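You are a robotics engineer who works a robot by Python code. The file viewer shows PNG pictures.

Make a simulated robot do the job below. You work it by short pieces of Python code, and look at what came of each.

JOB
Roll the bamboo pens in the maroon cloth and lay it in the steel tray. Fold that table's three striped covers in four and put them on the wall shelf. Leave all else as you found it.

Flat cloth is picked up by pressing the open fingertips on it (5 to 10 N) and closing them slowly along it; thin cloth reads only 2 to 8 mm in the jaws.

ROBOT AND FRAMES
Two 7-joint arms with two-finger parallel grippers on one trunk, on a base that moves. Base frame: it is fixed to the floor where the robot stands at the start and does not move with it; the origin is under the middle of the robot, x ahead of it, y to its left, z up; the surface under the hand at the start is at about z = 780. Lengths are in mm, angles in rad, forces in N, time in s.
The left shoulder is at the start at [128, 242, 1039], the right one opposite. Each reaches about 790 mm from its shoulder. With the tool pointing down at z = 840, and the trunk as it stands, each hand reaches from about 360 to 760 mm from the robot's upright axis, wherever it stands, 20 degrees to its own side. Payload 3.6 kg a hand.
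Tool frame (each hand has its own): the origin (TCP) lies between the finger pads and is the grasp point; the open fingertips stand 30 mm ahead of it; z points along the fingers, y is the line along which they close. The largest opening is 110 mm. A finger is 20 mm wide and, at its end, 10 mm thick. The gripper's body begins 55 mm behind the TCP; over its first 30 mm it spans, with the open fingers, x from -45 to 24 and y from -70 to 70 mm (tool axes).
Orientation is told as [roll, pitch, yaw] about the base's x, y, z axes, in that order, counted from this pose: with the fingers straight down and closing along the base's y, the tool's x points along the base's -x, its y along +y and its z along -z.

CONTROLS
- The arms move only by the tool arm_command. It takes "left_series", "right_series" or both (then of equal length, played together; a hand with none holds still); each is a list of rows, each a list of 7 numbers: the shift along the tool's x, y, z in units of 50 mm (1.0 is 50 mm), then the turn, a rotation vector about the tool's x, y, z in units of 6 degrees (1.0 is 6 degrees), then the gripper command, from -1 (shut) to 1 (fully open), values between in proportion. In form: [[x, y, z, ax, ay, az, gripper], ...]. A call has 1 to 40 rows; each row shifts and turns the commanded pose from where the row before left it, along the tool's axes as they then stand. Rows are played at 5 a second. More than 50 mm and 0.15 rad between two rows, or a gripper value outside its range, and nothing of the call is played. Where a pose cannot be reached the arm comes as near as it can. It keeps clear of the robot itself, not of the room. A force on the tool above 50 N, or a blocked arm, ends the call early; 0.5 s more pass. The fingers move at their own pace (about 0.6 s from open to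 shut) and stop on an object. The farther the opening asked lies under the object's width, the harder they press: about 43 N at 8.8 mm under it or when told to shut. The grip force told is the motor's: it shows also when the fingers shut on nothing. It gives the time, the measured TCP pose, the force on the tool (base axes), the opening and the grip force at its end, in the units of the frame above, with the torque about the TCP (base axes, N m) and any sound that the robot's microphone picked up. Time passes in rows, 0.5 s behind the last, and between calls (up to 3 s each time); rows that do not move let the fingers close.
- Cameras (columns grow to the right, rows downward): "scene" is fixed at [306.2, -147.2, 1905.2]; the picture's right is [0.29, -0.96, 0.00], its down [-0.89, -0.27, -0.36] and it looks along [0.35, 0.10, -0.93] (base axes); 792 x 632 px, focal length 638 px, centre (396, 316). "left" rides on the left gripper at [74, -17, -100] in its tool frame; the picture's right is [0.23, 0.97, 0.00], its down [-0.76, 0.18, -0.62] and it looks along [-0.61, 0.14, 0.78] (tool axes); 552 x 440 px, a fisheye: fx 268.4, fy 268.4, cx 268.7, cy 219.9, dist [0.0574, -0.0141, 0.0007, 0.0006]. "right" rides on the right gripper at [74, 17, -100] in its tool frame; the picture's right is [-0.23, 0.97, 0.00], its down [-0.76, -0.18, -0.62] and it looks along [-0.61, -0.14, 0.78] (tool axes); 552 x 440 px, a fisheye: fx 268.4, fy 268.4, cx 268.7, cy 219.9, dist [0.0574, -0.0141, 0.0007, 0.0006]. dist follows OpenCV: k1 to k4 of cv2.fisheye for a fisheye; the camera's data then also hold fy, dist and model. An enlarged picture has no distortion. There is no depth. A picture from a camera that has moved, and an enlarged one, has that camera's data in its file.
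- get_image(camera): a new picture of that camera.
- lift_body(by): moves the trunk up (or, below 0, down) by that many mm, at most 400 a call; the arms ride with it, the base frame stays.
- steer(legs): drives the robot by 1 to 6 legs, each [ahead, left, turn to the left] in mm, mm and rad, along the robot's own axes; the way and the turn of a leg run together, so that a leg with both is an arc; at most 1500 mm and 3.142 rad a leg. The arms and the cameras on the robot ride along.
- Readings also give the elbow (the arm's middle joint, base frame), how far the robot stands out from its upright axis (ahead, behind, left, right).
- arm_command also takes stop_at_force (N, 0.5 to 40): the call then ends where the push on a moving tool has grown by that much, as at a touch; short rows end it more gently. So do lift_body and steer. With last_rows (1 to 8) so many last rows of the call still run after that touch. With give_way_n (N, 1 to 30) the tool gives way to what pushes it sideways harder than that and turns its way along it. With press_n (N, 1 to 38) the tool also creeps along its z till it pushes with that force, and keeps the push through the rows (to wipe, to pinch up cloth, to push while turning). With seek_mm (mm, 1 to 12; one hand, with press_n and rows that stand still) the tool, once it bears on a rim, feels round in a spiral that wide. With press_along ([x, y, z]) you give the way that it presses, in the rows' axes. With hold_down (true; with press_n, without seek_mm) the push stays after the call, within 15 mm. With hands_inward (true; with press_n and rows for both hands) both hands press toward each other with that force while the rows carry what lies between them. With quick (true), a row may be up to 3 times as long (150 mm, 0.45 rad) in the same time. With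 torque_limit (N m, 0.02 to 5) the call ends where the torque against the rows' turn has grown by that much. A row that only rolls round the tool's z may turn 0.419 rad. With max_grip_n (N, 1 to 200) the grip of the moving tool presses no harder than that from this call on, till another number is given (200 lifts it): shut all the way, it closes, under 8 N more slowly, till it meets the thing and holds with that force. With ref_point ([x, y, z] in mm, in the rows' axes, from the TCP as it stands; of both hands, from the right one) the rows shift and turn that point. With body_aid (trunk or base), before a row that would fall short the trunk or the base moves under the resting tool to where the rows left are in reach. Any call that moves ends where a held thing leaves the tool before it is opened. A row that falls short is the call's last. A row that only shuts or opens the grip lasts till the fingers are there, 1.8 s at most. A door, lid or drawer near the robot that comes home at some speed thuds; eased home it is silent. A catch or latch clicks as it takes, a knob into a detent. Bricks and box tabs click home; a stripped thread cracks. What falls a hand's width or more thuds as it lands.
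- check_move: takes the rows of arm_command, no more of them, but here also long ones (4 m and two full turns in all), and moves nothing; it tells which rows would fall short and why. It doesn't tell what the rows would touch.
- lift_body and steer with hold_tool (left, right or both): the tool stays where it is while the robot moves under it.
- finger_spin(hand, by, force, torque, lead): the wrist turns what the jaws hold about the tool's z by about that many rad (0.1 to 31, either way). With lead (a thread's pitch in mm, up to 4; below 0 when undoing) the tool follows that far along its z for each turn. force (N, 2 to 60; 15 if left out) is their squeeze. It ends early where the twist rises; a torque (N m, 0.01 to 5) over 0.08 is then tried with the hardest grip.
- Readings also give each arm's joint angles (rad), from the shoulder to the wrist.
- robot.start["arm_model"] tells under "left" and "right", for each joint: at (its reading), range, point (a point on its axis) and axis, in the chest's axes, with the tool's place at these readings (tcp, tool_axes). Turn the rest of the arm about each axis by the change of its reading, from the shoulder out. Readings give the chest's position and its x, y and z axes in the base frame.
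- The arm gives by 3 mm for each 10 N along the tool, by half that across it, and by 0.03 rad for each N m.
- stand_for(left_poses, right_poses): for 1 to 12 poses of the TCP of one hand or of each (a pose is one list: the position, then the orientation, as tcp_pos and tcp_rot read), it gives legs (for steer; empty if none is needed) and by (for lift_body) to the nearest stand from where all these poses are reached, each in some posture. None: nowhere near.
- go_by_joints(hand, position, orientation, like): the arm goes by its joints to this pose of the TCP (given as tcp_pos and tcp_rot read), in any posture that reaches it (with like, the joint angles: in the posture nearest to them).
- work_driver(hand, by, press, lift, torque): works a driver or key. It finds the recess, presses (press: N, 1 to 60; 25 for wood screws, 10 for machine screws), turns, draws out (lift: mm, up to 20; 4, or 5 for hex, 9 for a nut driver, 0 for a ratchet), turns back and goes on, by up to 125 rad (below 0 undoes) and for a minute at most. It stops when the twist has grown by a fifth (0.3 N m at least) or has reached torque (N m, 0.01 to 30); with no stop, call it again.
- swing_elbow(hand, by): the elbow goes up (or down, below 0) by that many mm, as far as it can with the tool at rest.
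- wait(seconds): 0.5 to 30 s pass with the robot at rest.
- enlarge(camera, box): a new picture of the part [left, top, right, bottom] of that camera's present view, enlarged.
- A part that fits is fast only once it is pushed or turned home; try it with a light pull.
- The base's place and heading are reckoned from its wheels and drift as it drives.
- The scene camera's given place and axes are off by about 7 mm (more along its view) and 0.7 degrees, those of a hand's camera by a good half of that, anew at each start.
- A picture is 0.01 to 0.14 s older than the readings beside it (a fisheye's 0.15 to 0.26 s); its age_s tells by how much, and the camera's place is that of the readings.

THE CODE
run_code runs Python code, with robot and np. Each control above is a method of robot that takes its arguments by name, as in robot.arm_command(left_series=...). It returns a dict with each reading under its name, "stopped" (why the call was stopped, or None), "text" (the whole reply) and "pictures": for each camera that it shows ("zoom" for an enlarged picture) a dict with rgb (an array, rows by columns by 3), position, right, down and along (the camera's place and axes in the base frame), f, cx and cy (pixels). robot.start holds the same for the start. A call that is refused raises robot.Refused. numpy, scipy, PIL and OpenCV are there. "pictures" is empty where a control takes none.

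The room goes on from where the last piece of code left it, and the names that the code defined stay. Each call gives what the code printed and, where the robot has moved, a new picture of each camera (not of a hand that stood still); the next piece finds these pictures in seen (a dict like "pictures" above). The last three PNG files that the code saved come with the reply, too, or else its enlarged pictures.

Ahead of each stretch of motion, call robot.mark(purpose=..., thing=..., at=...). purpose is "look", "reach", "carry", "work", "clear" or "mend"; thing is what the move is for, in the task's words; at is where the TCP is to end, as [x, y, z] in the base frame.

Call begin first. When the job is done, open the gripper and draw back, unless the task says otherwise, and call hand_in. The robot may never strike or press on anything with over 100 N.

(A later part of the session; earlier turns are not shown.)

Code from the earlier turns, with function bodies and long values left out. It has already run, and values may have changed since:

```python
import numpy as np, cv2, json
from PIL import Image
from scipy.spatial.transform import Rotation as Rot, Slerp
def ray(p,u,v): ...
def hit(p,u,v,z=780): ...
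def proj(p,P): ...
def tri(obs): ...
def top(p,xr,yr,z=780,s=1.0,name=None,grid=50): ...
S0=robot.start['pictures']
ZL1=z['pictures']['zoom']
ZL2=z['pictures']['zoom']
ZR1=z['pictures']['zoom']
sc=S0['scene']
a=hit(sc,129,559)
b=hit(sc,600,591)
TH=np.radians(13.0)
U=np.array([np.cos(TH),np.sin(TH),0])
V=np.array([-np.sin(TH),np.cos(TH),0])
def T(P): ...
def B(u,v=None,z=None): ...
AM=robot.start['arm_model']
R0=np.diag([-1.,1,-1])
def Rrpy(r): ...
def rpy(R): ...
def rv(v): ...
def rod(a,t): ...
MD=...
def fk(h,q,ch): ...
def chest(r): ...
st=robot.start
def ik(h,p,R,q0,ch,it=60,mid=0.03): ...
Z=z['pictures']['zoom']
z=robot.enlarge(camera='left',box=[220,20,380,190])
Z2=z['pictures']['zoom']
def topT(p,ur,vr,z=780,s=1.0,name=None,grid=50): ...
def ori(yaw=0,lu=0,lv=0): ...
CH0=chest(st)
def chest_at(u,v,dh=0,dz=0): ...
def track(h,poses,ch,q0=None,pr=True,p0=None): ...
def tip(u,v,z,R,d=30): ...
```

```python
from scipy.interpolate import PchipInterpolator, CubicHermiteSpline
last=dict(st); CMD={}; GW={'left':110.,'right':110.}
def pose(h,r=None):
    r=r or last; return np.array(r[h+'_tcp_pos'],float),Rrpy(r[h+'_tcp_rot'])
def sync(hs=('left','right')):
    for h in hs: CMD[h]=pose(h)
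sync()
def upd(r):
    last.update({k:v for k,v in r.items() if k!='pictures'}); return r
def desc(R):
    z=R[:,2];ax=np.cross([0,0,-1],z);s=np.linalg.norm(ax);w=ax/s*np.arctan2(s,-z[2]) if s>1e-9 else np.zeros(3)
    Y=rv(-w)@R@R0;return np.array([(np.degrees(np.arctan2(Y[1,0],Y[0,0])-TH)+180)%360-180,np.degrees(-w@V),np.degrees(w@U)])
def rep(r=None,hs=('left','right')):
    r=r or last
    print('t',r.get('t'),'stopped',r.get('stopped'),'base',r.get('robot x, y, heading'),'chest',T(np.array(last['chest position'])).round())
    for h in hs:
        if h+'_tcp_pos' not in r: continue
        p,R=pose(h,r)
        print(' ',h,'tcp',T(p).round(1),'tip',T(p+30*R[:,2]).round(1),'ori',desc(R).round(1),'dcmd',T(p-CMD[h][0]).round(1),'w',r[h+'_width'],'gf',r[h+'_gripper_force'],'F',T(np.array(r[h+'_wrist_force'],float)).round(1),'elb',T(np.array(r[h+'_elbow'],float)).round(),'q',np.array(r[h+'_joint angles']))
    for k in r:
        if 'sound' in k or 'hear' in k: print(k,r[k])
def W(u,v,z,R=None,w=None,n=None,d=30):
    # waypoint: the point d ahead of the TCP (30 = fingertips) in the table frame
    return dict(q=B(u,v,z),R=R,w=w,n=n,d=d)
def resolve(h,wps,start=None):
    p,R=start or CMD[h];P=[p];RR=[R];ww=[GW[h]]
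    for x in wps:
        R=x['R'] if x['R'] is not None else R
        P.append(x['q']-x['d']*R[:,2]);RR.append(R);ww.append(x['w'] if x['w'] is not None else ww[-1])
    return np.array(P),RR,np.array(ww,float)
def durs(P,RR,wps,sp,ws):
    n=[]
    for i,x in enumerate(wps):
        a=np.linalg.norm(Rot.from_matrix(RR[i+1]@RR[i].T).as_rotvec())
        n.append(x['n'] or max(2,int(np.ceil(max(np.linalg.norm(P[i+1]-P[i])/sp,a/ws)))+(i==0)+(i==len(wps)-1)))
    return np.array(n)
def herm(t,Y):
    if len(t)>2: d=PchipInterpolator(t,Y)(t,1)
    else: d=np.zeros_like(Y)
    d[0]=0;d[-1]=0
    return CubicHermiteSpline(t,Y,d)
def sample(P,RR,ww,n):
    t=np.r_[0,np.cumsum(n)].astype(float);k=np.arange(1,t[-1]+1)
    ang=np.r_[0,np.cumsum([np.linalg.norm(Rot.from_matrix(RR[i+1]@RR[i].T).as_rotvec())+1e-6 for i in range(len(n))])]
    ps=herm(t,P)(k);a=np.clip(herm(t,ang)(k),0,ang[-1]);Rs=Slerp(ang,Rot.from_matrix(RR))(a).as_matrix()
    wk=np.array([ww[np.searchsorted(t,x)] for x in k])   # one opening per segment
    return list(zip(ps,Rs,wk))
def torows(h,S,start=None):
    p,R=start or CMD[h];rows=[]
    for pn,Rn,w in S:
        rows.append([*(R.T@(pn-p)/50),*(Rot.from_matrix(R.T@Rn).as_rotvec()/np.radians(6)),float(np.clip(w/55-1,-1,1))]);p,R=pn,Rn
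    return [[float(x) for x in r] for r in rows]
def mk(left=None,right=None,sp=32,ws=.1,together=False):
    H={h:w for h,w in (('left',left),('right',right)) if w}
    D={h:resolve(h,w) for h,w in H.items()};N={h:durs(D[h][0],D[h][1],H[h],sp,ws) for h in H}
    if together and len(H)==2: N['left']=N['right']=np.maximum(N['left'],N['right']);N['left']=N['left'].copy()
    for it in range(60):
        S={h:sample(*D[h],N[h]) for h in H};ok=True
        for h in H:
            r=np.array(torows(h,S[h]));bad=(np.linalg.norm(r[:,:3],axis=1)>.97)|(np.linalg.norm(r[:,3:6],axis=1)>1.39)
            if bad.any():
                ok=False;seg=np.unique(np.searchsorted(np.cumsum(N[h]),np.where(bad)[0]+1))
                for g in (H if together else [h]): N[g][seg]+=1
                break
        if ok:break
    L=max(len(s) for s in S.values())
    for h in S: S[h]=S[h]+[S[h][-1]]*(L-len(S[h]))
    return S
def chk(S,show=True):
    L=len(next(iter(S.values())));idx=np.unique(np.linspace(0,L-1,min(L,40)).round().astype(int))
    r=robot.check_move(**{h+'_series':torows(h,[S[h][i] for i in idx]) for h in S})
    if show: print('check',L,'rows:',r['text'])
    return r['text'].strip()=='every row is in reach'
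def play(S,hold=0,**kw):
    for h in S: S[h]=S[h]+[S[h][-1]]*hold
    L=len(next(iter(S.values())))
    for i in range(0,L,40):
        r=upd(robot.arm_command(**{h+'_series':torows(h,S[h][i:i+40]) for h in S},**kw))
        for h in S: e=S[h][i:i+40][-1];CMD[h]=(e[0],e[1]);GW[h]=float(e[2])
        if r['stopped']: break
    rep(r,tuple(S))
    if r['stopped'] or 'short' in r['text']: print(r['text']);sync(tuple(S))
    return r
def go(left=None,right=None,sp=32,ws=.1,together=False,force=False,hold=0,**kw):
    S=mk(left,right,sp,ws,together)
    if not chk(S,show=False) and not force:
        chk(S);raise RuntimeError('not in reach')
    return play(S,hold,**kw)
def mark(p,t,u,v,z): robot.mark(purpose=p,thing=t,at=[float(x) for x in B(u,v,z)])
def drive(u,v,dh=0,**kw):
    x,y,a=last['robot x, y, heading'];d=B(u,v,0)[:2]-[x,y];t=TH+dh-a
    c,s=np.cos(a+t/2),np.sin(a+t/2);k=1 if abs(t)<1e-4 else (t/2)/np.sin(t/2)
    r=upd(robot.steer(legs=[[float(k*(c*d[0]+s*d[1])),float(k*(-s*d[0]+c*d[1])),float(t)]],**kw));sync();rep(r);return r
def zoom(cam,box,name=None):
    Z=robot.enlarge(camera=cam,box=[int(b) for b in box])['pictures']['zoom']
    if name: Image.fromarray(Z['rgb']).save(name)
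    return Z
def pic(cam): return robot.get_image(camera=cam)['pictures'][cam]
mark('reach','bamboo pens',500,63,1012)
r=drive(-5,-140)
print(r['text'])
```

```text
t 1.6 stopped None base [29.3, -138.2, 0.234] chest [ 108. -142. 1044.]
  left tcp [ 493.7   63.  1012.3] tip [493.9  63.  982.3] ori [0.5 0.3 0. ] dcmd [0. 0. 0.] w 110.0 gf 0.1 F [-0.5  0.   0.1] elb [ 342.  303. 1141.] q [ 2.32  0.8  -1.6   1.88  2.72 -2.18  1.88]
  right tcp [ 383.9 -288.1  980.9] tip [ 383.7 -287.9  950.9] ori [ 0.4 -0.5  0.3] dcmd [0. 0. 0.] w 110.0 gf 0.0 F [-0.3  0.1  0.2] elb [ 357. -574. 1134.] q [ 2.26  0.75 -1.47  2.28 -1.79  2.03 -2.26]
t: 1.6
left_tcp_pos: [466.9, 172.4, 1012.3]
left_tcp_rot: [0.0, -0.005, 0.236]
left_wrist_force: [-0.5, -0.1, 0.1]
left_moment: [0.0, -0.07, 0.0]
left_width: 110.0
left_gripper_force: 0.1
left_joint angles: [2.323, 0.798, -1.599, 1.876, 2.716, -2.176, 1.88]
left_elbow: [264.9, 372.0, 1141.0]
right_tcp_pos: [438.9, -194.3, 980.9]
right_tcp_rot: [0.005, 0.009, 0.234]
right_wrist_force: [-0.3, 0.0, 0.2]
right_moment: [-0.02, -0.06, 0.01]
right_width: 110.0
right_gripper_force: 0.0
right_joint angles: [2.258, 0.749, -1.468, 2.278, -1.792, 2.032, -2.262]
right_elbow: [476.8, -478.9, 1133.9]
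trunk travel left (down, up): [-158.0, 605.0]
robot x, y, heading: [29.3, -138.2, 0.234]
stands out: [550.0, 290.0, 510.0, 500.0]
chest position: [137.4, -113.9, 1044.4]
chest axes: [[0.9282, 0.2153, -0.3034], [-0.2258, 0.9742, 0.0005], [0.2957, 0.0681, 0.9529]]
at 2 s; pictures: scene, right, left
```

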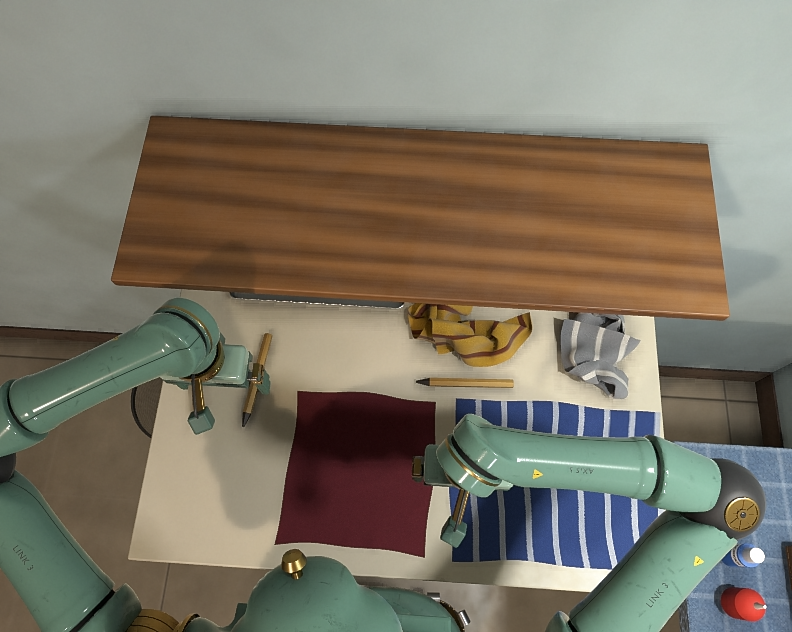

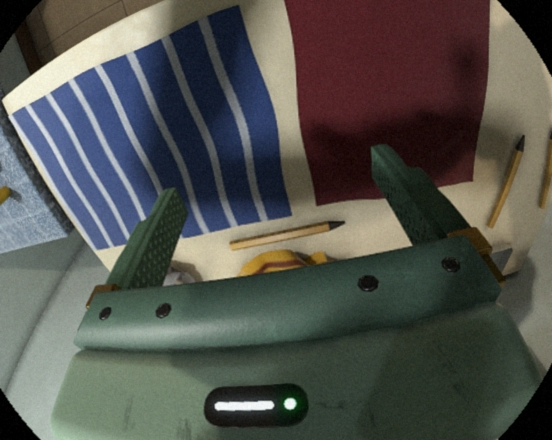

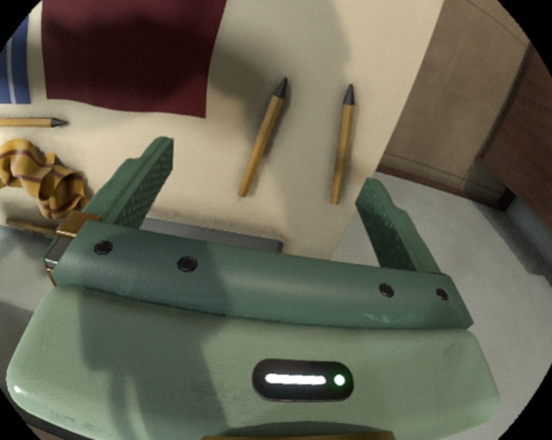

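```python
S1=dict(seen)
ZL=zoom('left',[0,120,130,260],'a.png')
a=topT(S1['left'],(250,850),(-450,280),z=787,s=1.1);b=topT(S1['right'],(250,850),(-700,280),z=787,s=1.1)
Image.fromarray(a).save('b.png');Image.fromarray(b).save('c.png')
```

```text
at 2 s; pictures: a.png, b.png, c.png
```

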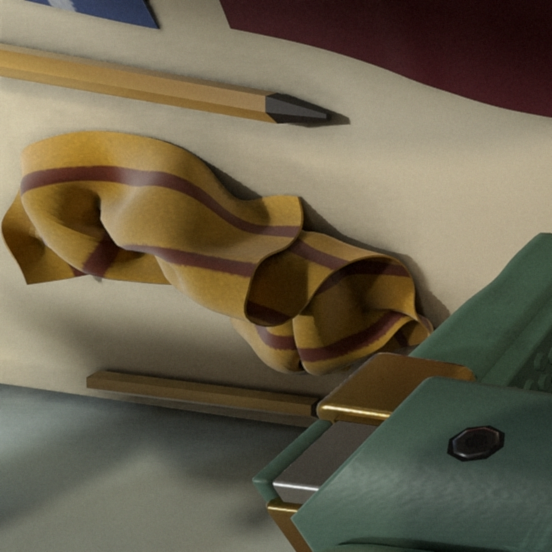

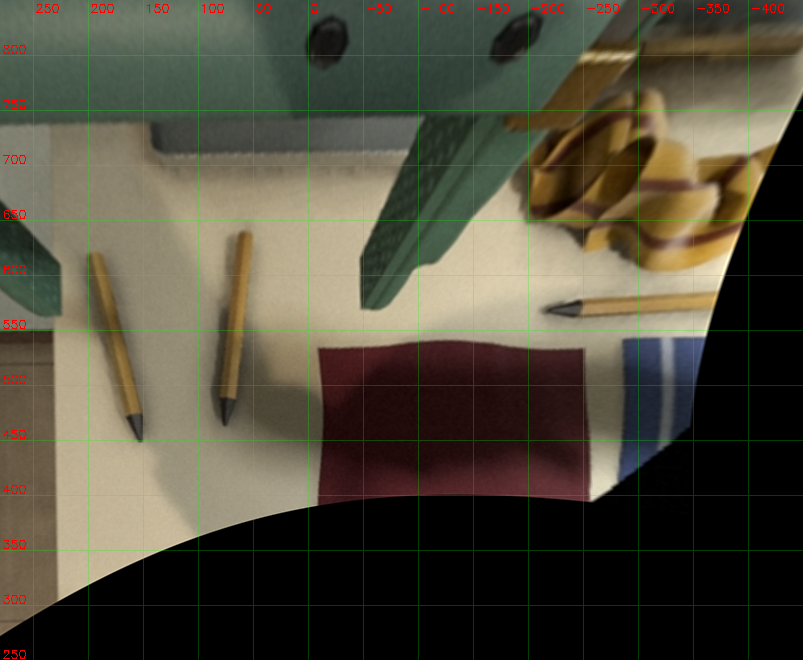

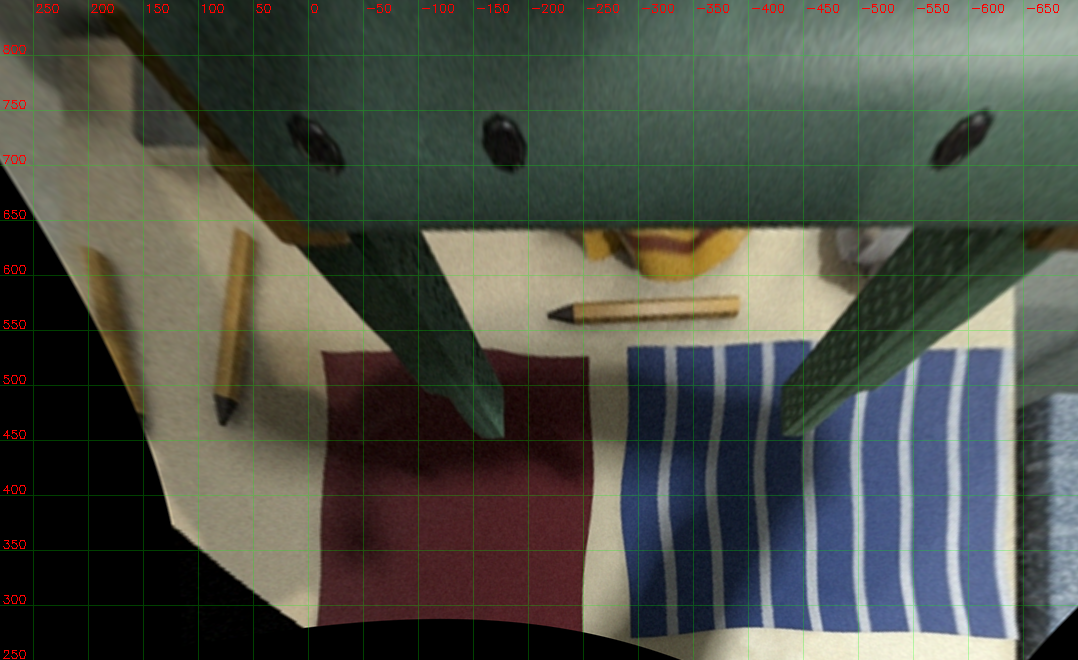

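```python
mark('reach','bamboo pens',555,66,850)
RL=ori(-6,8);RR_=ori(-89,4)
S=mk(left=[W(520,65,880,ori(-4,6),w=50),W(558,66,820,RL,w=40)],
     right=[W(480,-305,865,ori(-65,4),w=50),W(570,-312,820,RR_,w=36)])
chk(S)
for h in S: track(h,[(p,R) for p,R,w in S[h][3::4]],chest(last),last[h+'_joint angles'])
```

```text
check 19 rows: every row is in reach
left [510.  65. 932.] q [ 2.04  0.84 -1.5   1.98  2.36 -2.05  1.78] err 0 0.00 w0 elb [ 353.  313. 1078.] wr [ 494.   64. 1121.]
left [549.  66. 856.] q [ 1.8   0.81 -1.46  1.89  2.04 -1.92  1.6 ] err 0 0.00 w0 elb [ 362.  306. 1024.] wr [ 523.   66. 1044.]
left [554.  66. 850.] q [ 1.78  0.8  -1.45  1.88  2.02 -1.91  1.57] err 0 0.00 w0 elb [ 363.  304. 1020.] wr [ 527.   66. 1038.]
left [554.  66. 850.] q [ 1.78  0.8  -1.45  1.88  2.02 -1.91  1.57] err 0 0.00 w0 elb [ 363.  304. 1020.] wr [ 527.   66. 1038.]
right [ 397. -290.  968.] q [ 2.22  0.76 -1.49  2.27 -1.85  2.01 -2.09] err 0 0.00 w0 elb [ 358. -577. 1123.] wr [ 396. -292. 1158.]
right [ 428. -296.  937.] q [ 2.13  0.78 -1.53  2.22 -1.98  1.98 -1.72] err 0 0.00 w0 elb [ 362. -581. 1100.] wr [ 421. -299. 1127.]
right [ 468. -303.  902.] q [ 2.03  0.77 -1.56  2.13 -2.11  1.95 -1.36] err 0 0.00 w0 elb [ 368. -580. 1076.] wr [ 455. -304. 1092.]
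right [ 531. -310.  867.] q [ 1.93  0.71 -1.58  1.9  -2.2   1.89 -1.16] err 0 0.00 w0 elb [ 382. -565. 1051.] wr [ 517. -310. 1057.]
at 2 s; pictures: scene
```

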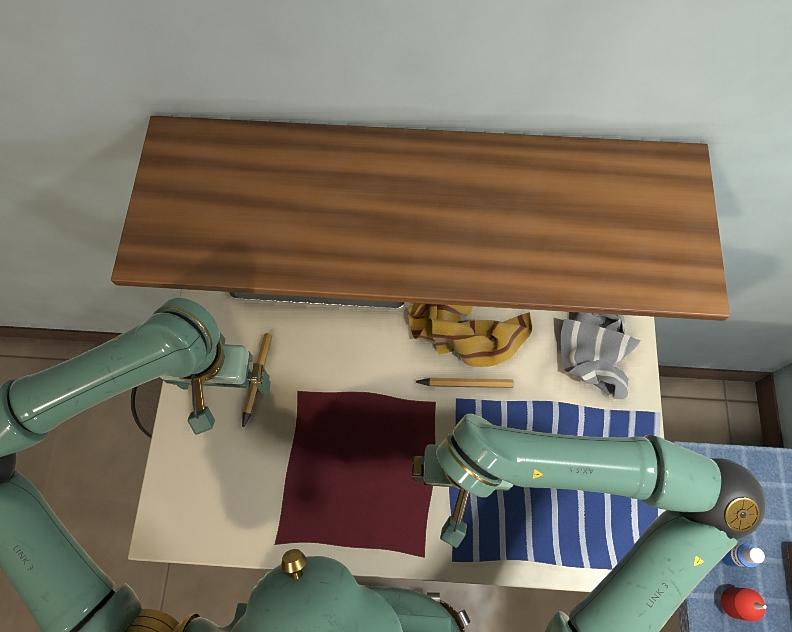

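```python
r=play(S)
```

```text
t 6.6 stopped None base [29.3, -138.3, 0.234] chest [ 108. -142. 1044.]
  left tcp [553.3  66.4 850.5] tip [557.5  66.5 820.8] ori [-6.1  8.   0.1] dcmd [-0.5  0.4  0.8] w 40.3 gf 0.1 F [-0.2  0.   0.3] elb [ 363.  305. 1032.] q [ 1.84  0.81 -1.52  1.88  2.02 -1.86  1.56]
  right tcp [ 567.2 -311.8  850.7] tip [ 569.2 -311.8  820.8] ori [-89.1   3.8  -0.1] dcmd [-0.7  0.2  0.8] w 36.1 gf 0.1 F [-0.1  0.1  0.2] elb [ 391. -551. 1042.] q [ 1.89  0.66 -1.58  1.74 -2.21  1.86 -1.1 ]
at 7 s; pictures: scene, right, left
```

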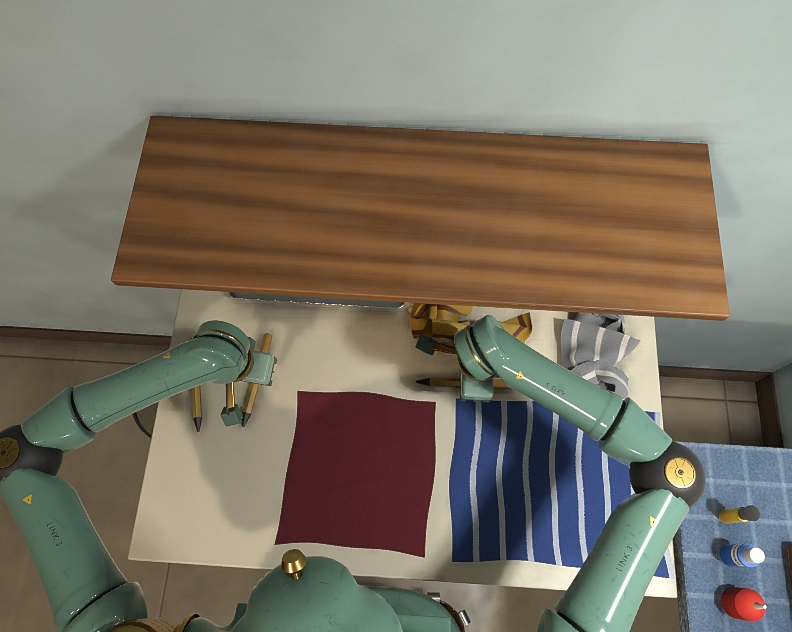

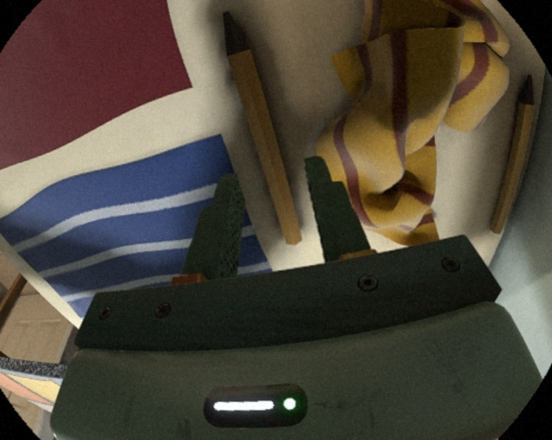

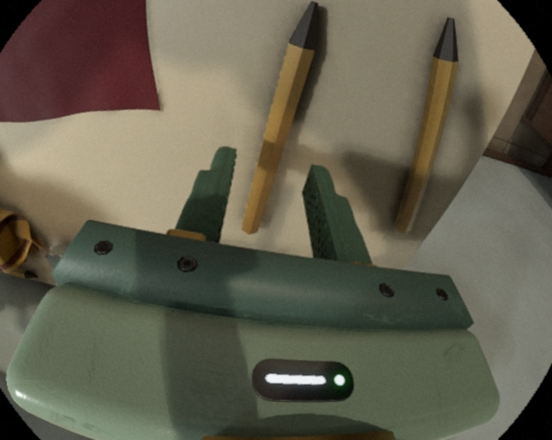

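```python
S2=dict(seen)
L,Rr=S2['left'],S2['right']
print('pen2 tip',T(tri([(L,314,3),(S1['left'],285,78),(S0['left'],259,45)])[0]),'end',T(tri([(L,250,231),(S1['left'],243,194),(S0['left'],248,177)])[0]))
print('pen1 tip',T(tri([(L,450,19),(S1['left'],351,85)])[0]),'end',T(tri([(L,402,230),(S1['left'],335,203)])[0]))
print('maroon c',T(tri([(L,160,109),(S1['left'],206,117)])[0]),T(tri([(Rr,192,87),(S1['right'],317,205)])[0]))
print('pen3',T(tri([(Rr,227,12),(S1['right'],344,223)])[0]),T(tri([(Rr,294,242),(S1['right'],231,246)])[0]))
for n,p,uv in (('p2',L,[(314,3),(250,231)]),('p1',L,[(450,19),(402,230)]),('p3',Rr,[(227,12),(294,242)]),('p4',Rr,[(529,76),(495,232)])):
    e=[T(hit(p,*x,785)) for x in uv];print(n,e,(e[0]+e[1])/2,np.linalg.norm(e[0]-e[1]))
Z=zoom('right',[400,20,552,280],'a.png');ZP4=Z
Z=zoom('right',[300,0,520,260],'b.png')
# fingers' true place in the hand cameras
for h in ('left','right'):
    p,R=pose(h);w=last[h+'_width']/2
    print(h,[proj(S2[h],p+R@np.array([x,y,30])).round(0) for x in(10,) for y in (-w,w)])
topT(S2['scene'],(200,850),(-720,280),name='c.png',s=1.1);
```

```text
pen2 tip [464.98  76.39 786.76] end [634.16  59.76 791.22]
pen1 tip [450.57 154.25 784.96] end [617.61 194.81 788.67]
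maroon c [536.71  -8.39 778.8 ] [ 534.2  -255.23  775.72]
pen3 [ 568.3  -218.63  783.6 ] [ 574.81 -391.78  786.68]
p2 [array([465.35,  77.64, 785.  ]), array([642.05,  59.94, 785.  ])] [553.7   68.79 785.  ] 177.58882160374998
p1 [array([450.84, 154.46, 785.  ]), array([621.89, 197.81, 785.  ])] [536.37 176.14 785.  ] 176.45330585647426
p3 [array([ 568.46, -219.83,  785.  ]), array([ 575.71, -396.22,  785.  ])] [ 572.09 -308.03  785.  ] 176.54027159706985
p4 [array([ 798.1 , -277.38,  785.  ]), array([ 807.64, -452.61,  785.  ])] [ 802.87 -365.    785.  ] 175.48697214576237
left [array([236., 158.]), array([308., 174.])]
right [array([232., 171.]), array([297., 158.])]
at 7 s; pictures: a.png, b.png, c.png
```

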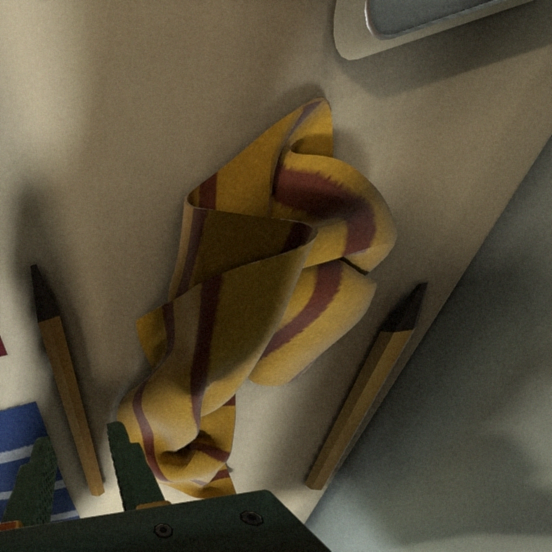

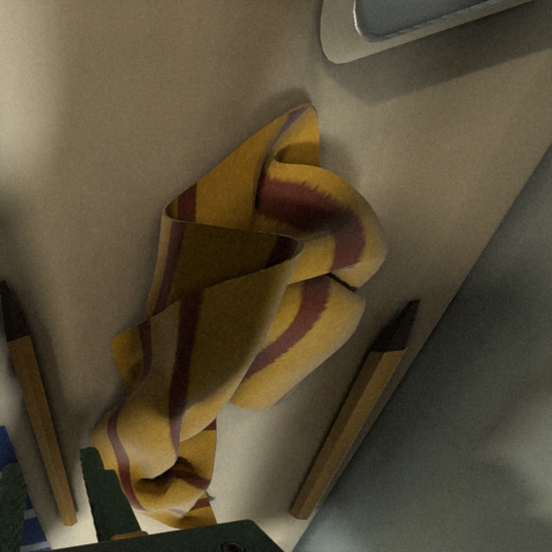

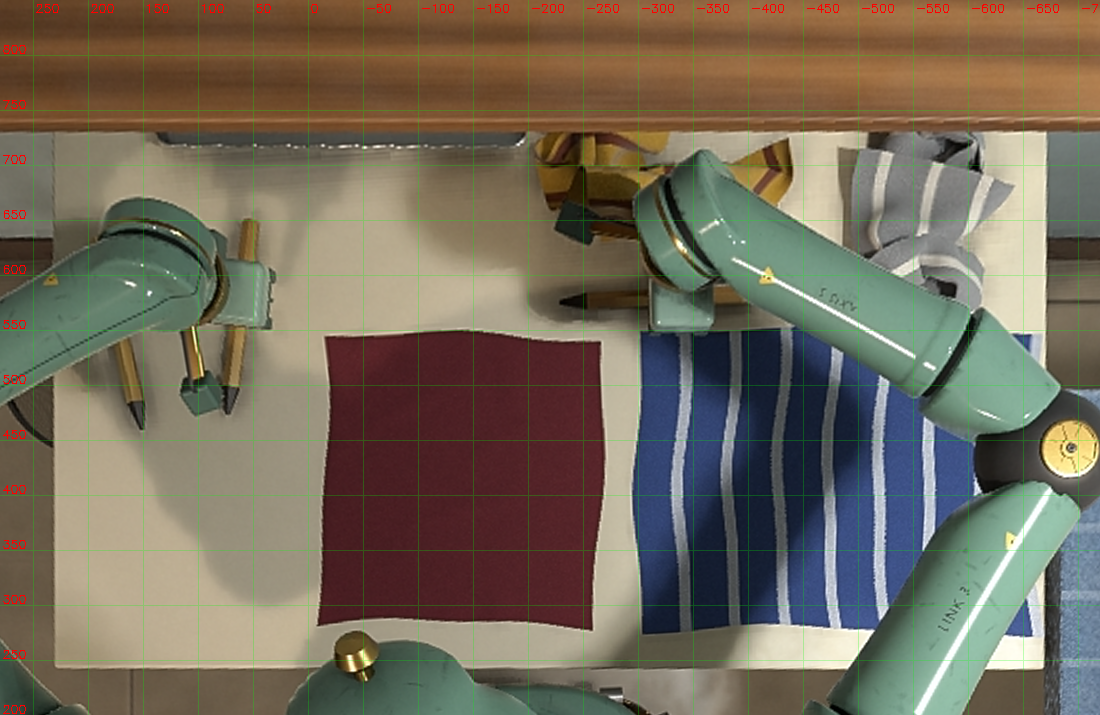

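```python
mark('reach','bamboo pens',555,68,812)
r=go(left=[W(559,68,791,ori(-5.7,5),w=36)],right=[W(572,-314,791,ori(-87.7,2),w=30)])
r=go(left=[W(559,68,774,n=5)],right=[W(572,-314,774,n=5)],stop_at_force=3)
```

```text
t 7.7 stopped None base [29.3, -138.3, 0.234] chest [ 108. -141. 1044.]
  left tcp [556.   68.5 821.6] tip [558.6  68.4 791.7] ori [-5.6  5.  -0.1] dcmd [-0.4  0.5  0.7] w 36.3 gf 0.0 F [-0.2  0.   0.3] elb [ 366.  301. 1017.] q [ 1.78  0.79 -1.53  1.82  2.   -1.83  1.51]
  right tcp [ 570.6 -313.7  822.1] tip [ 571.5 -313.8  792.1] ori [-87.6   1.8  -0.2] dcmd [-0.4  0.3  1.1] w 30.0 gf 0.1 F [-0.3 -0.   0.2] elb [ 394. -547. 1028.] q [ 1.84  0.64 -1.6   1.69 -2.21  1.82 -1.14]
t 9.1 stopped stopped in row 4 (left hand): the force on the tool changed by as much as was asked; the commanded pose now lies on the row's line, as far along as the tool got base [29.3, -138.3, 0.234] chest [ 108. -142. 1044.]
  left tcp [555.4  68.5 813.1] tip [558.1  68.4 783.2] ori [-5.7  5.  -0.2] dcmd [-0.9  0.5  9.2] w 36.3 gf 0.1 F [-0.3  0.3  0.1] elb [ 365.  301. 1009.] q [ 1.75  0.79 -1.51  1.82  1.97 -1.83  1.51]
  right tcp [ 570.6 -313.8  813.1] tip [ 571.6 -313.9  783.1] ori [-87.6   1.9  -0.1] dcmd [-0.3  0.2  9.1] w 30.0 gf 0.1 F [-0.1  0.1  0.1] elb [ 394. -547. 1023.] q [ 1.83  0.64 -1.61  1.68 -2.21  1.8  -1.13]
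t: 9.1
left_tcp_pos: [525.8, 191.7, 813.1]
left_tcp_rot: [0.005, -0.087, 0.127]
left_wrist_force: [-0.4, 0.2, 0.1]
left_moment: [-0.01, -0.04, 0.01]
left_width: 36.3
left_gripper_force: 0.1
left_joint angles: [1.747, 0.787, -1.511, 1.822, 1.974, -1.831, 1.51]
left_elbow: [287.9, 374.9, 1009.1]
right_tcp_pos: [626.6, -177.4, 813.1]
right_tcp_rot: [0.033, -0.004, -1.302]
right_wrist_force: [-0.1, 0.1, 0.1]
right_moment: [-0.02, -0.01, -0.02]
right_width: 30.0
right_gripper_force: 0.1
right_joint angles: [1.826, 0.644, -1.607, 1.684, -2.213, 1.801, -1.129]
right_elbow: [506.9, -444.0, 1023.0]
left joints allow a turn about the tool's z of: [4.887, -1.571]
right joints allow a turn about the tool's z of: [4.538, -1.92]
trunk travel left (down, up): [-158.0, 605.0]
robot x, y, heading: [29.3, -138.3, 0.234]
stands out: [630.0, 290.0, 510.0, 470.0]
chest position: [137.3, -113.6, 1044.3]
chest axes: [[0.9282, 0.2154, -0.3035], [-0.2261, 0.9741, 0.0], [0.2956, 0.0686, 0.9528]]
stopped in row 4 (left hand): the force on the tool changed by as much as was asked; the commanded pose now lies on the row's line, as far along as the tool got
at 9 s; pictures: scene, right, left
```

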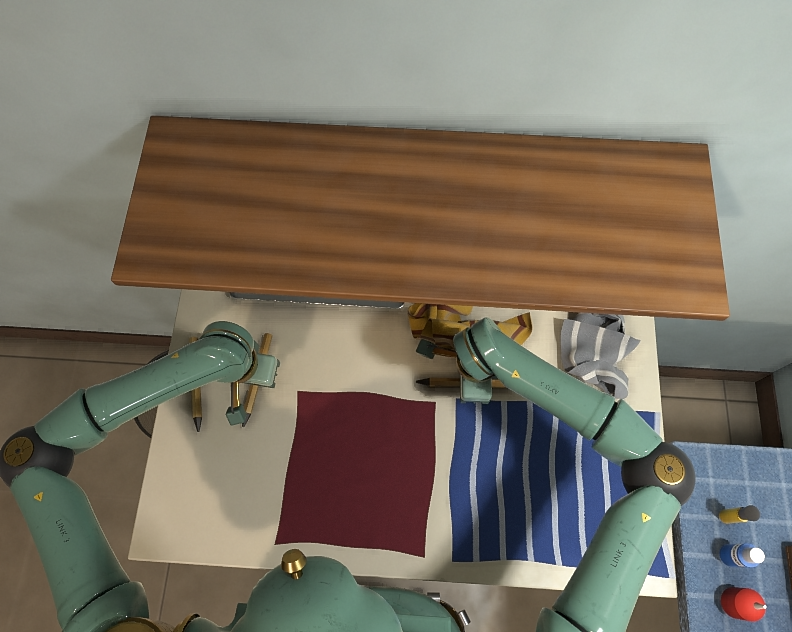

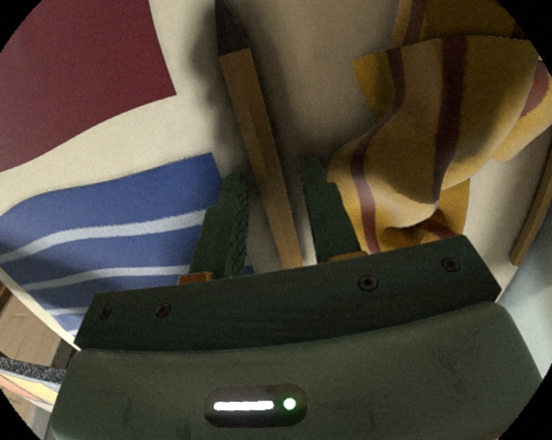

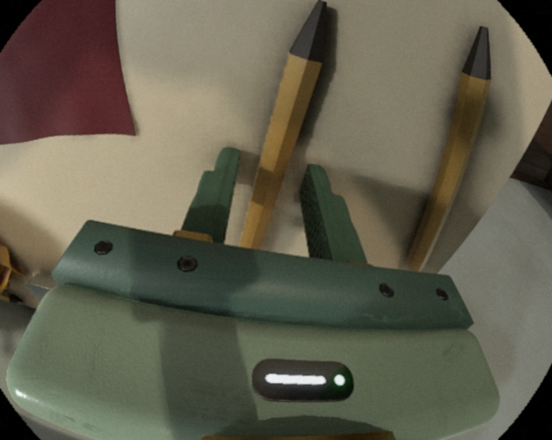

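```python
r=go(left=[W(558,68.4,783,w=0,n=4)],right=[W(571.6,-314,782,w=0,n=4)],max_grip_n=15,hold=2)
assert 10<last['left_width']<18 and 10<last['right_width']<18
mark('carry','bamboo pens',452,-137,816)
Ry=ori(-90,0)
r=go(left=[W(552,69,812,ori(-8,5)),W(470,75,835,ori(-70,0))],
     right=[W(566,-310,812,ori(-88,2)),W(490,-200,822,Ry),W(452,-137,800,Ry),W(452,-137,785,Ry,n=3)],sp=28)
```

```text
t 11.8 stopped None base [29.2, -138.3, 0.234] chest [ 108. -141. 1044.]
  left tcp [555.7  68.4 813.2] tip [558.3  68.3 783.3] ori [-5.8  4.8 -0.2] dcmd [ 0.3 -0.1  0.3] w 15.5 gf 12.3 F [0.  0.1 1.9] elb [ 366.  300. 1009.] q [ 1.75  0.79 -1.51  1.81  1.98 -1.83  1.5 ]
  right tcp [ 570.3 -314.1  813.6] tip [ 571.4 -314.2  783.6] ori [-87.7   2.1  -0.1] dcmd [-0.4 -0.2  1.6] w 14.7 gf 12.5 F [-0.6 -0.6  4.2] elb [ 393. -547. 1024.] q [ 1.83  0.65 -1.61  1.69 -2.22  1.8  -1.13]
t 15.1 stopped None base [29.3, -138.3, 0.234] chest [ 109. -141. 1044.]
  left tcp [470.3  74.9 865. ] tip [470.3  75.1 835. ] ori [-70.2   0.    0.3] dcmd [ 0.3 -0.1  0. ] w 15.5 gf 11.4 F [-0.4  0.3  0.4] elb [ 339.  330. 1023.] q [ 1.79  0.92 -1.4   2.12  2.28 -2.08  0.68]
  right tcp [ 451.4 -136.8  814.9] tip [ 451.5 -136.8  784.9] ori [-89.9   0.2   0. ] dcmd [-0.6  0.2 -0.1] w 14.7 gf 12.0 F [0.  0.  0.5] elb [ 436. -426. 1006.] q [ 1.78  0.23 -1.57  1.85 -2.3   1.92 -0.57]
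at 15 s; pictures: scene, right, left
```

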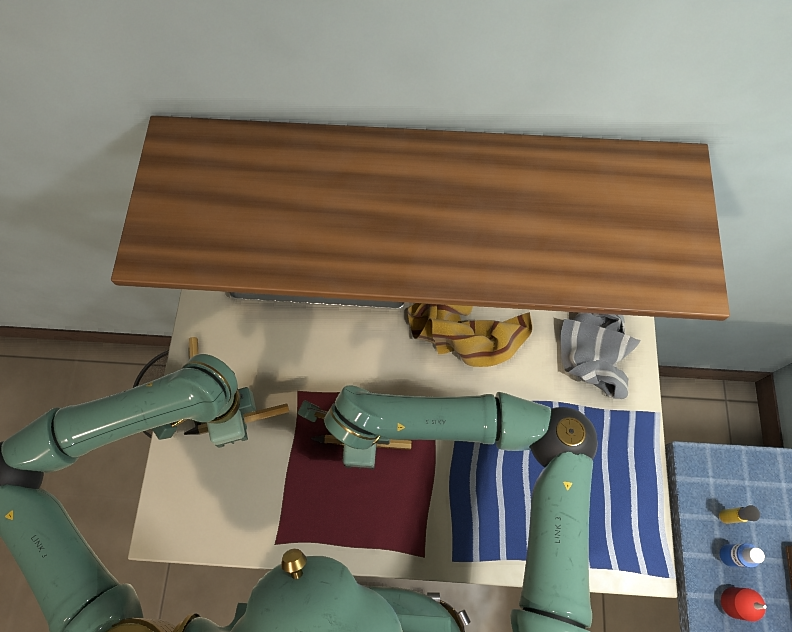

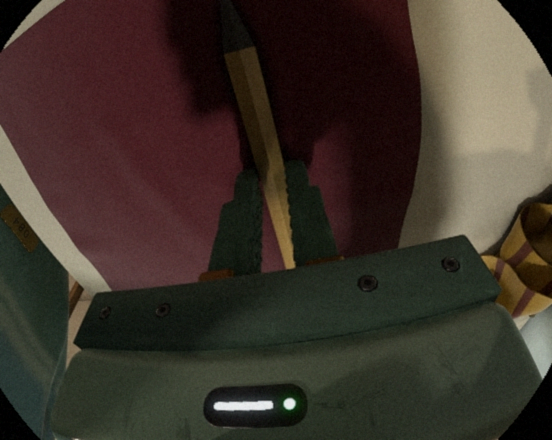

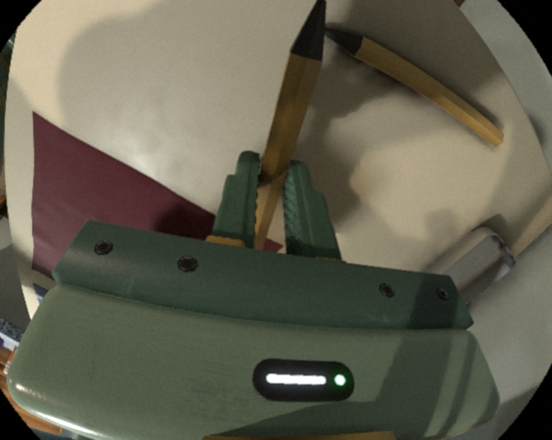

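```python
S3=dict(seen)
print('back edge',[T(hit(ZP4,*x,780)) for x in [(550,137),(450,297),(306,527)]])
print('pen',[T(hit(ZP4,*x,787)) for x in [(424,284),(314,486)]])
print('tray',[T(hit(ZP4,*x,z)) for x in [(366,25),(380,37),(470,17)] for z in (810,)],T(hit(ZP4,350,58,780)))
def toolpt(h,p,u,v,ax,val,r=None):
    t,R=pose(h,r);o=R.T@(np.array(p['position'])-t);d=R.T@ray(p,u,v);return o+d*(val-o[ax])/d[ax]
for uv in [(97,294),(470,236),(76,347),(501,291),(52,430),(545,385)]:
    print(uv,toolpt('right',S3['right'],*uv,2,-55),toolpt('right',S3['right'],*uv,0,15),toolpt('right',S3['right'],*uv,0,24))
for uv in [(240,172),(255,171),(287,162),(303,161),(222,205),(320,188),(200,275),(342,258)]:
    print(uv,toolpt('right',S3['right'],*uv,0,10))
zoom('right',[190,130,360,300],'a.png');zoom('left',[400,170,552,330],'b.png');zoom('scene',[270,370,450,500],'c.png')
ch=chest(last)
for lu in (15,20,25,30):
    q=track('right',[tip(640,-340,860,ori(-87,lu)),tip(803,-365,783,ori(-87,lu))],ch,last['right_joint angles'])
```

```text
back edge [array([ 828.28, -227.26,  780.  ]), array([ 830.5 , -290.18,  780.  ]), array([ 838.88, -538.16,  780.  ])]
pen [array([ 797.55, -276.82,  787.  ]), array([ 805.25, -447.59,  787.  ])]
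tray [array([ 694.27, -189.97,  810.  ]), array([ 700.3 , -193.09,  810.  ]), array([ 728.77, -195.02,  810.  ])] [ 716.43 -186.12  780.  ]
(97, 294) [ 19.99 -53.95 -55.  ] [ 15.   -60.69 -50.77] [ 24.   -48.55 -58.39]
(470, 236) [ 20.32  61.66 -55.  ] [ 15.    66.07 -50.47] [ 24.    58.6  -58.14]
(76, 347) [ -23.33 -110.2   -55.  ] [ 15.   -59.36 -72.89] [ 24.   -47.43 -77.09]
(501, 291) [-17.17  90.25 -55.  ] [ 15.    64.44 -71.04] [ 24.    57.22 -75.52]
(52, 430) [3210.44 4054.16  -55.  ] [  15.    -57.06 -100.86] [  24.    -45.49 -100.74]
(545, 385) [-859.23  750.67  -55.  ] [ 15.    63.49 -97.22] [ 24.    56.42 -97.66]
(240, 172) [ 10.   -12.81  26.46]
(255, 171) [10.   -4.4  23.93]
(287, 162) [10.   12.72 26.74]
(303, 161) [10.   20.97 24.35]
(222, 205) [ 10.   -18.7   -2.04]
(320, 188) [10.   25.4  -3.46]
(200, 275) [ 10.   -21.09 -42.31]
(342, 258) [ 10.    26.27 -44.31]
right [ 632. -340.  889.] q [ 1.96  0.67 -1.58  1.61 -2.25  1.75 -1.22] err 0 0.00 w0 elb [ 389. -554. 1060.] wr [ 583. -340. 1072.]
right [ 795. -365.  812.] q [ 1.8   0.06 -1.53  0.19 -2.08  1.44 -1.91] err 13 0.03 w21 elb [ 440. -375. 1016.] wr [ 728. -365.  995.]
right [ 630. -340.  888.] q [ 1.95  0.71 -1.58  1.7  -2.32  1.69 -1.13] err 0 0.00 w0 elb [ 382. -564. 1056.] wr [ 565. -340. 1067.]
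right [ 793. -365.  811.] q [ 1.79  0.1  -1.49  0.28 -2.11  1.37 -1.82] err 0 0.00 w0 elb [ 440. -386. 1012.] wr [ 727. -365.  990.]
right [ 627. -340.  887.] q [ 1.94  0.75 -1.58  1.78 -2.4   1.64 -1.04] err 0 0.00 w0 elb [ 376. -573. 1052.] wr [ 547. -340. 1059.]
right [ 790. -365.  810.] q [ 1.76  0.29 -1.51  0.67 -2.2   1.3  -1.56] err 0 0.00 w0 elb [ 433. -445. 1005.] wr [ 710. -365.  982.]
right [ 625. -340.  886.] q [ 1.92  0.78 -1.59  1.86 -2.48  1.6  -0.96] err 0 0.00 w0 elb [ 370. -581. 1048.] wr [ 530. -340. 1050.]
right [ 788. -365.  809.] q [ 1.74  0.38 -1.51  0.86 -2.28  1.22 -1.39] err 0 0.00 w0 elb [ 425. -472.  999.] wr [ 693. -365.  973.]
at 15 s; pictures: a.png, b.png, c.png
```

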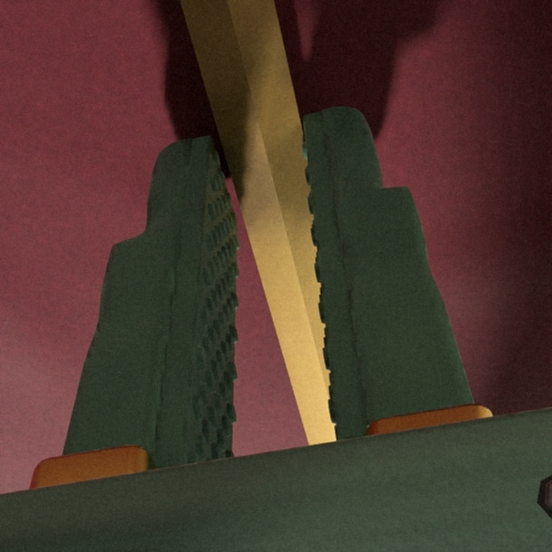

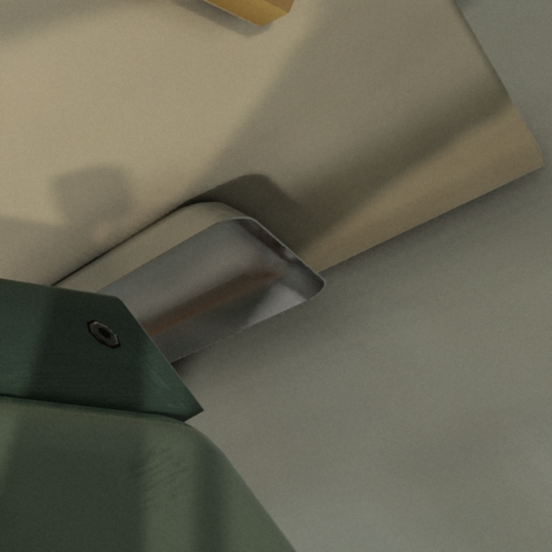

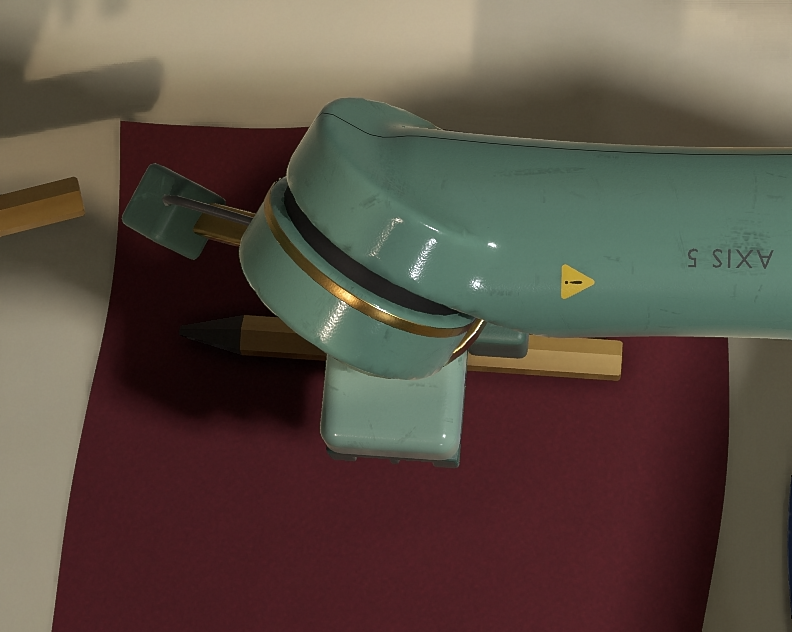

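```python
mark('carry','bamboo pens',435,-137,829)
S=mk(right=[W(452,-137,785,Ry,w=24,n=3),W(455,-142,830,Ry,n=3),W(560,-320,850,ori(-88,22),w=30),W(700,-370,850,ori(-87,32)),W(790,-368,825,ori(-87,26))],
     left=[W(470,75,835,ori(-70,0),n=7),W(440,-60,828,Ry,n=6),W(435,-137,812,Ry,n=4),W(435,-137,799,Ry,n=3)])
chk(S)
print([round(T(a[0])[1]-T(b[0])[1]) for a,b in zip(S['left'],S['right'])])
track('right',[(p,R) for p,R,w in S['right'][5::3]],chest(last),last['right_joint angles']);
```

```text
check 22 rows: every row is in reach
[212, 212, 212, 213, 214, 217, 228, 243, 256, 264, 268, 266, 260, 248, 234, 225, 226, 233, 236, 235, 232, 231]
right [ 455. -142.  860.] q [ 1.86  0.25 -1.52  1.86 -2.23  1.99 -0.62] err 0 0.00 w0 elb [ 437. -430. 1035.] wr [ 455. -142. 1050.]
right [ 478. -207.  872.] q [ 1.91  0.45 -1.53  2.   -2.28  1.96 -0.67] err 0 0.00 w0 elb [ 420. -493. 1049.] wr [ 455. -206. 1060.]
right [ 528. -302.  877.] q [ 1.94  0.76 -1.58  2.1  -2.41  1.82 -0.82] err 0 0.00 w0 elb [ 373. -576. 1053.] wr [ 466. -302. 1057.]
right [ 600. -343.  877.] q [ 1.91  0.81 -1.58  1.93 -2.46  1.65 -0.95] err 0 0.00 w0 elb [ 363. -589. 1045.] wr [ 515. -343. 1048.]
right [ 684. -370.  875.] q [ 1.86  0.74 -1.55  1.62 -2.45  1.46 -1.09] err 0 0.00 w0 elb [ 377. -573. 1035.] wr [ 583. -370. 1037.]
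right [ 767. -369.  855.] q [ 1.84  0.45 -1.53  1.   -2.26  1.39 -1.42] err 0 0.00 w0 elb [ 420. -493. 1027.] wr [ 682. -369. 1025.]
at 15 s; pictures: scene
```

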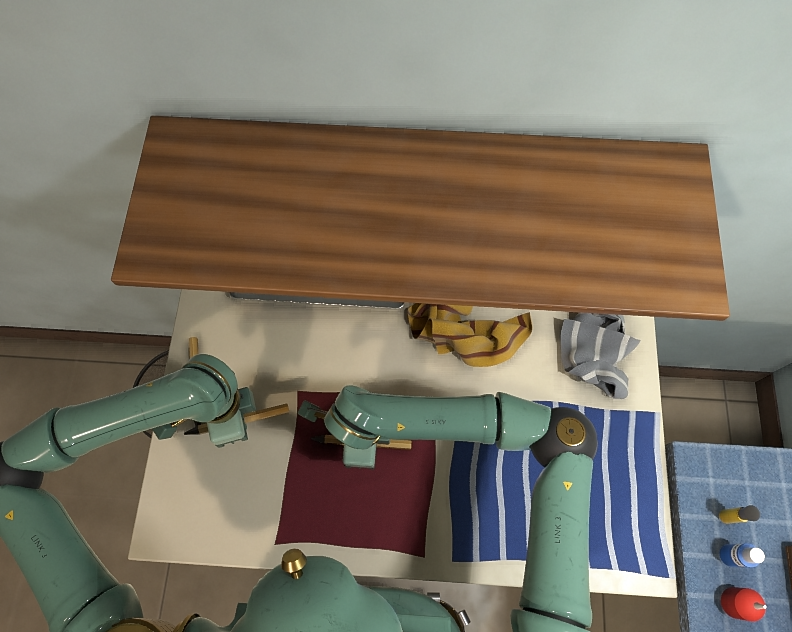

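```python
r=play(S)
S4=dict(r['pictures']);print(S4.keys())
```

```text
t 20.2 stopped None base [29.3, -138.3, 0.234] chest [ 108. -142. 1045.]
  left tcp [ 436.  -137.1  828.3] tip [ 436.  -136.9  798.3] ori [-90.   -0.1   0.3] dcmd [ 1.  -0.1 -0.7] w 15.5 gf 12.3 F [-0.2  0.3  0.1] elb [432. 151. 996.] q [ 1.73  0.25 -1.49  1.93  2.14 -2.05  0.78]
  right tcp [ 776.4 -369.3  852.3] tip [ 789.7 -369.3  825.4] ori [-86.9  26.2   0. ] dcmd [-0.4 -1.3  0.3] w 29.8 gf 0.2 F [-0.2  0.1  0.1] elb [ 425. -481. 1027.] q [ 1.83  0.41 -1.53  0.9  -2.24  1.38 -1.47]
dict_keys([])
at 20 s; pictures: scene, right, left
```

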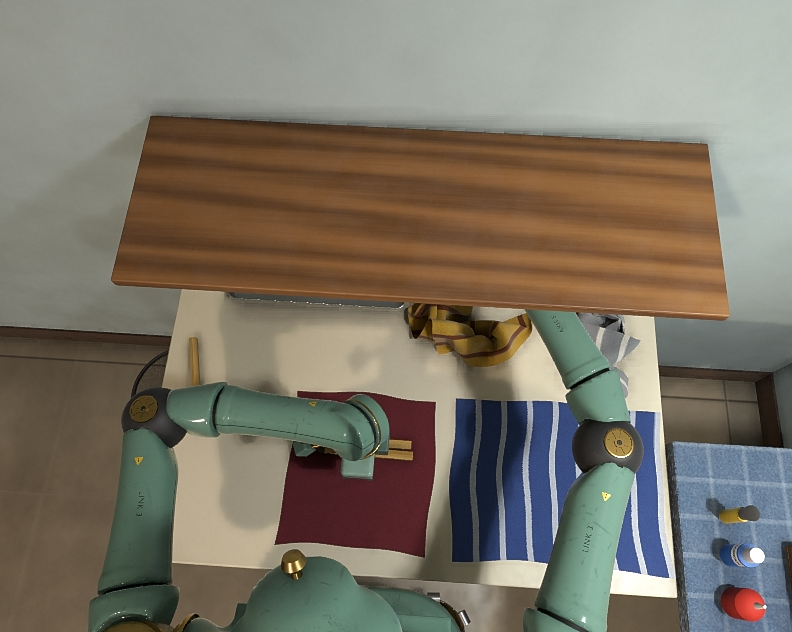

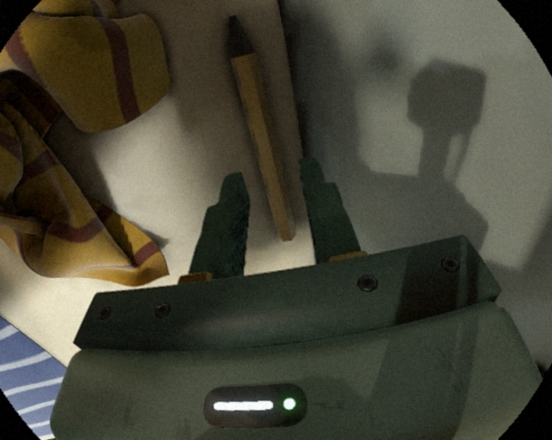

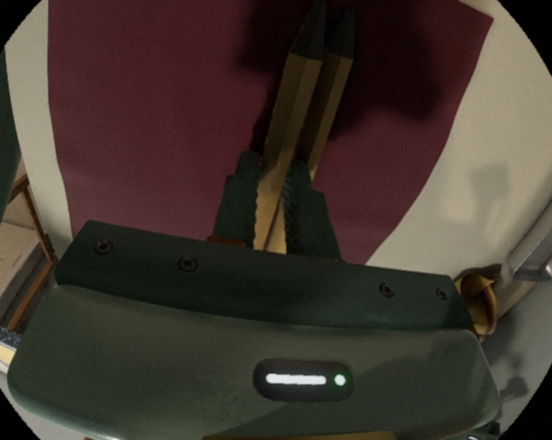

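```python
S4=dict(seen)
for uv in [(90,221),(458,277),(55,281),(472,325)]:
    print(uv,toolpt('left',S4['left'],*uv,2,-55),toolpt('left',S4['left'],*uv,0,20))
Zl=zoom('left',[200,130,360,270],'a.png');Zr=zoom('right',[190,0,400,280],'b.png')
Rr=S4['right']
for z in (787,790):
    print([T(hit(Rr,*x,z)) for x in [(233,16),(288,239)]])
print('edge',[T(hit(Rr,*x,783)) for x in [(277,5),(292,100),(299,150)]])
```

```text
(90, 221) [ 28.29 -52.4  -55.  ] [ 20.   -58.72 -46.8 ]
(458, 277) [ 29.77  54.66 -55.  ] [ 20.    70.71 -45.01]
(55, 281) [ -4.81 -75.72 -55.  ] [ 20.   -57.41 -69.21]
(472, 325) [  0.3   94.22 -55.  ] [ 20.    64.23 -67.07]
[array([ 803.55, -280.05,  787.  ]), array([ 810.68, -455.96,  787.  ])]
[array([ 802.44, -280.33,  790.  ]), array([ 809.44, -452.97,  790.  ])]
edge [array([ 834.89, -276.79,  783.  ]), array([ 834.39, -341.51,  783.  ]), array([ 834.36, -380.35,  783.  ])]
at 20 s; pictures: a.png, b.png
```

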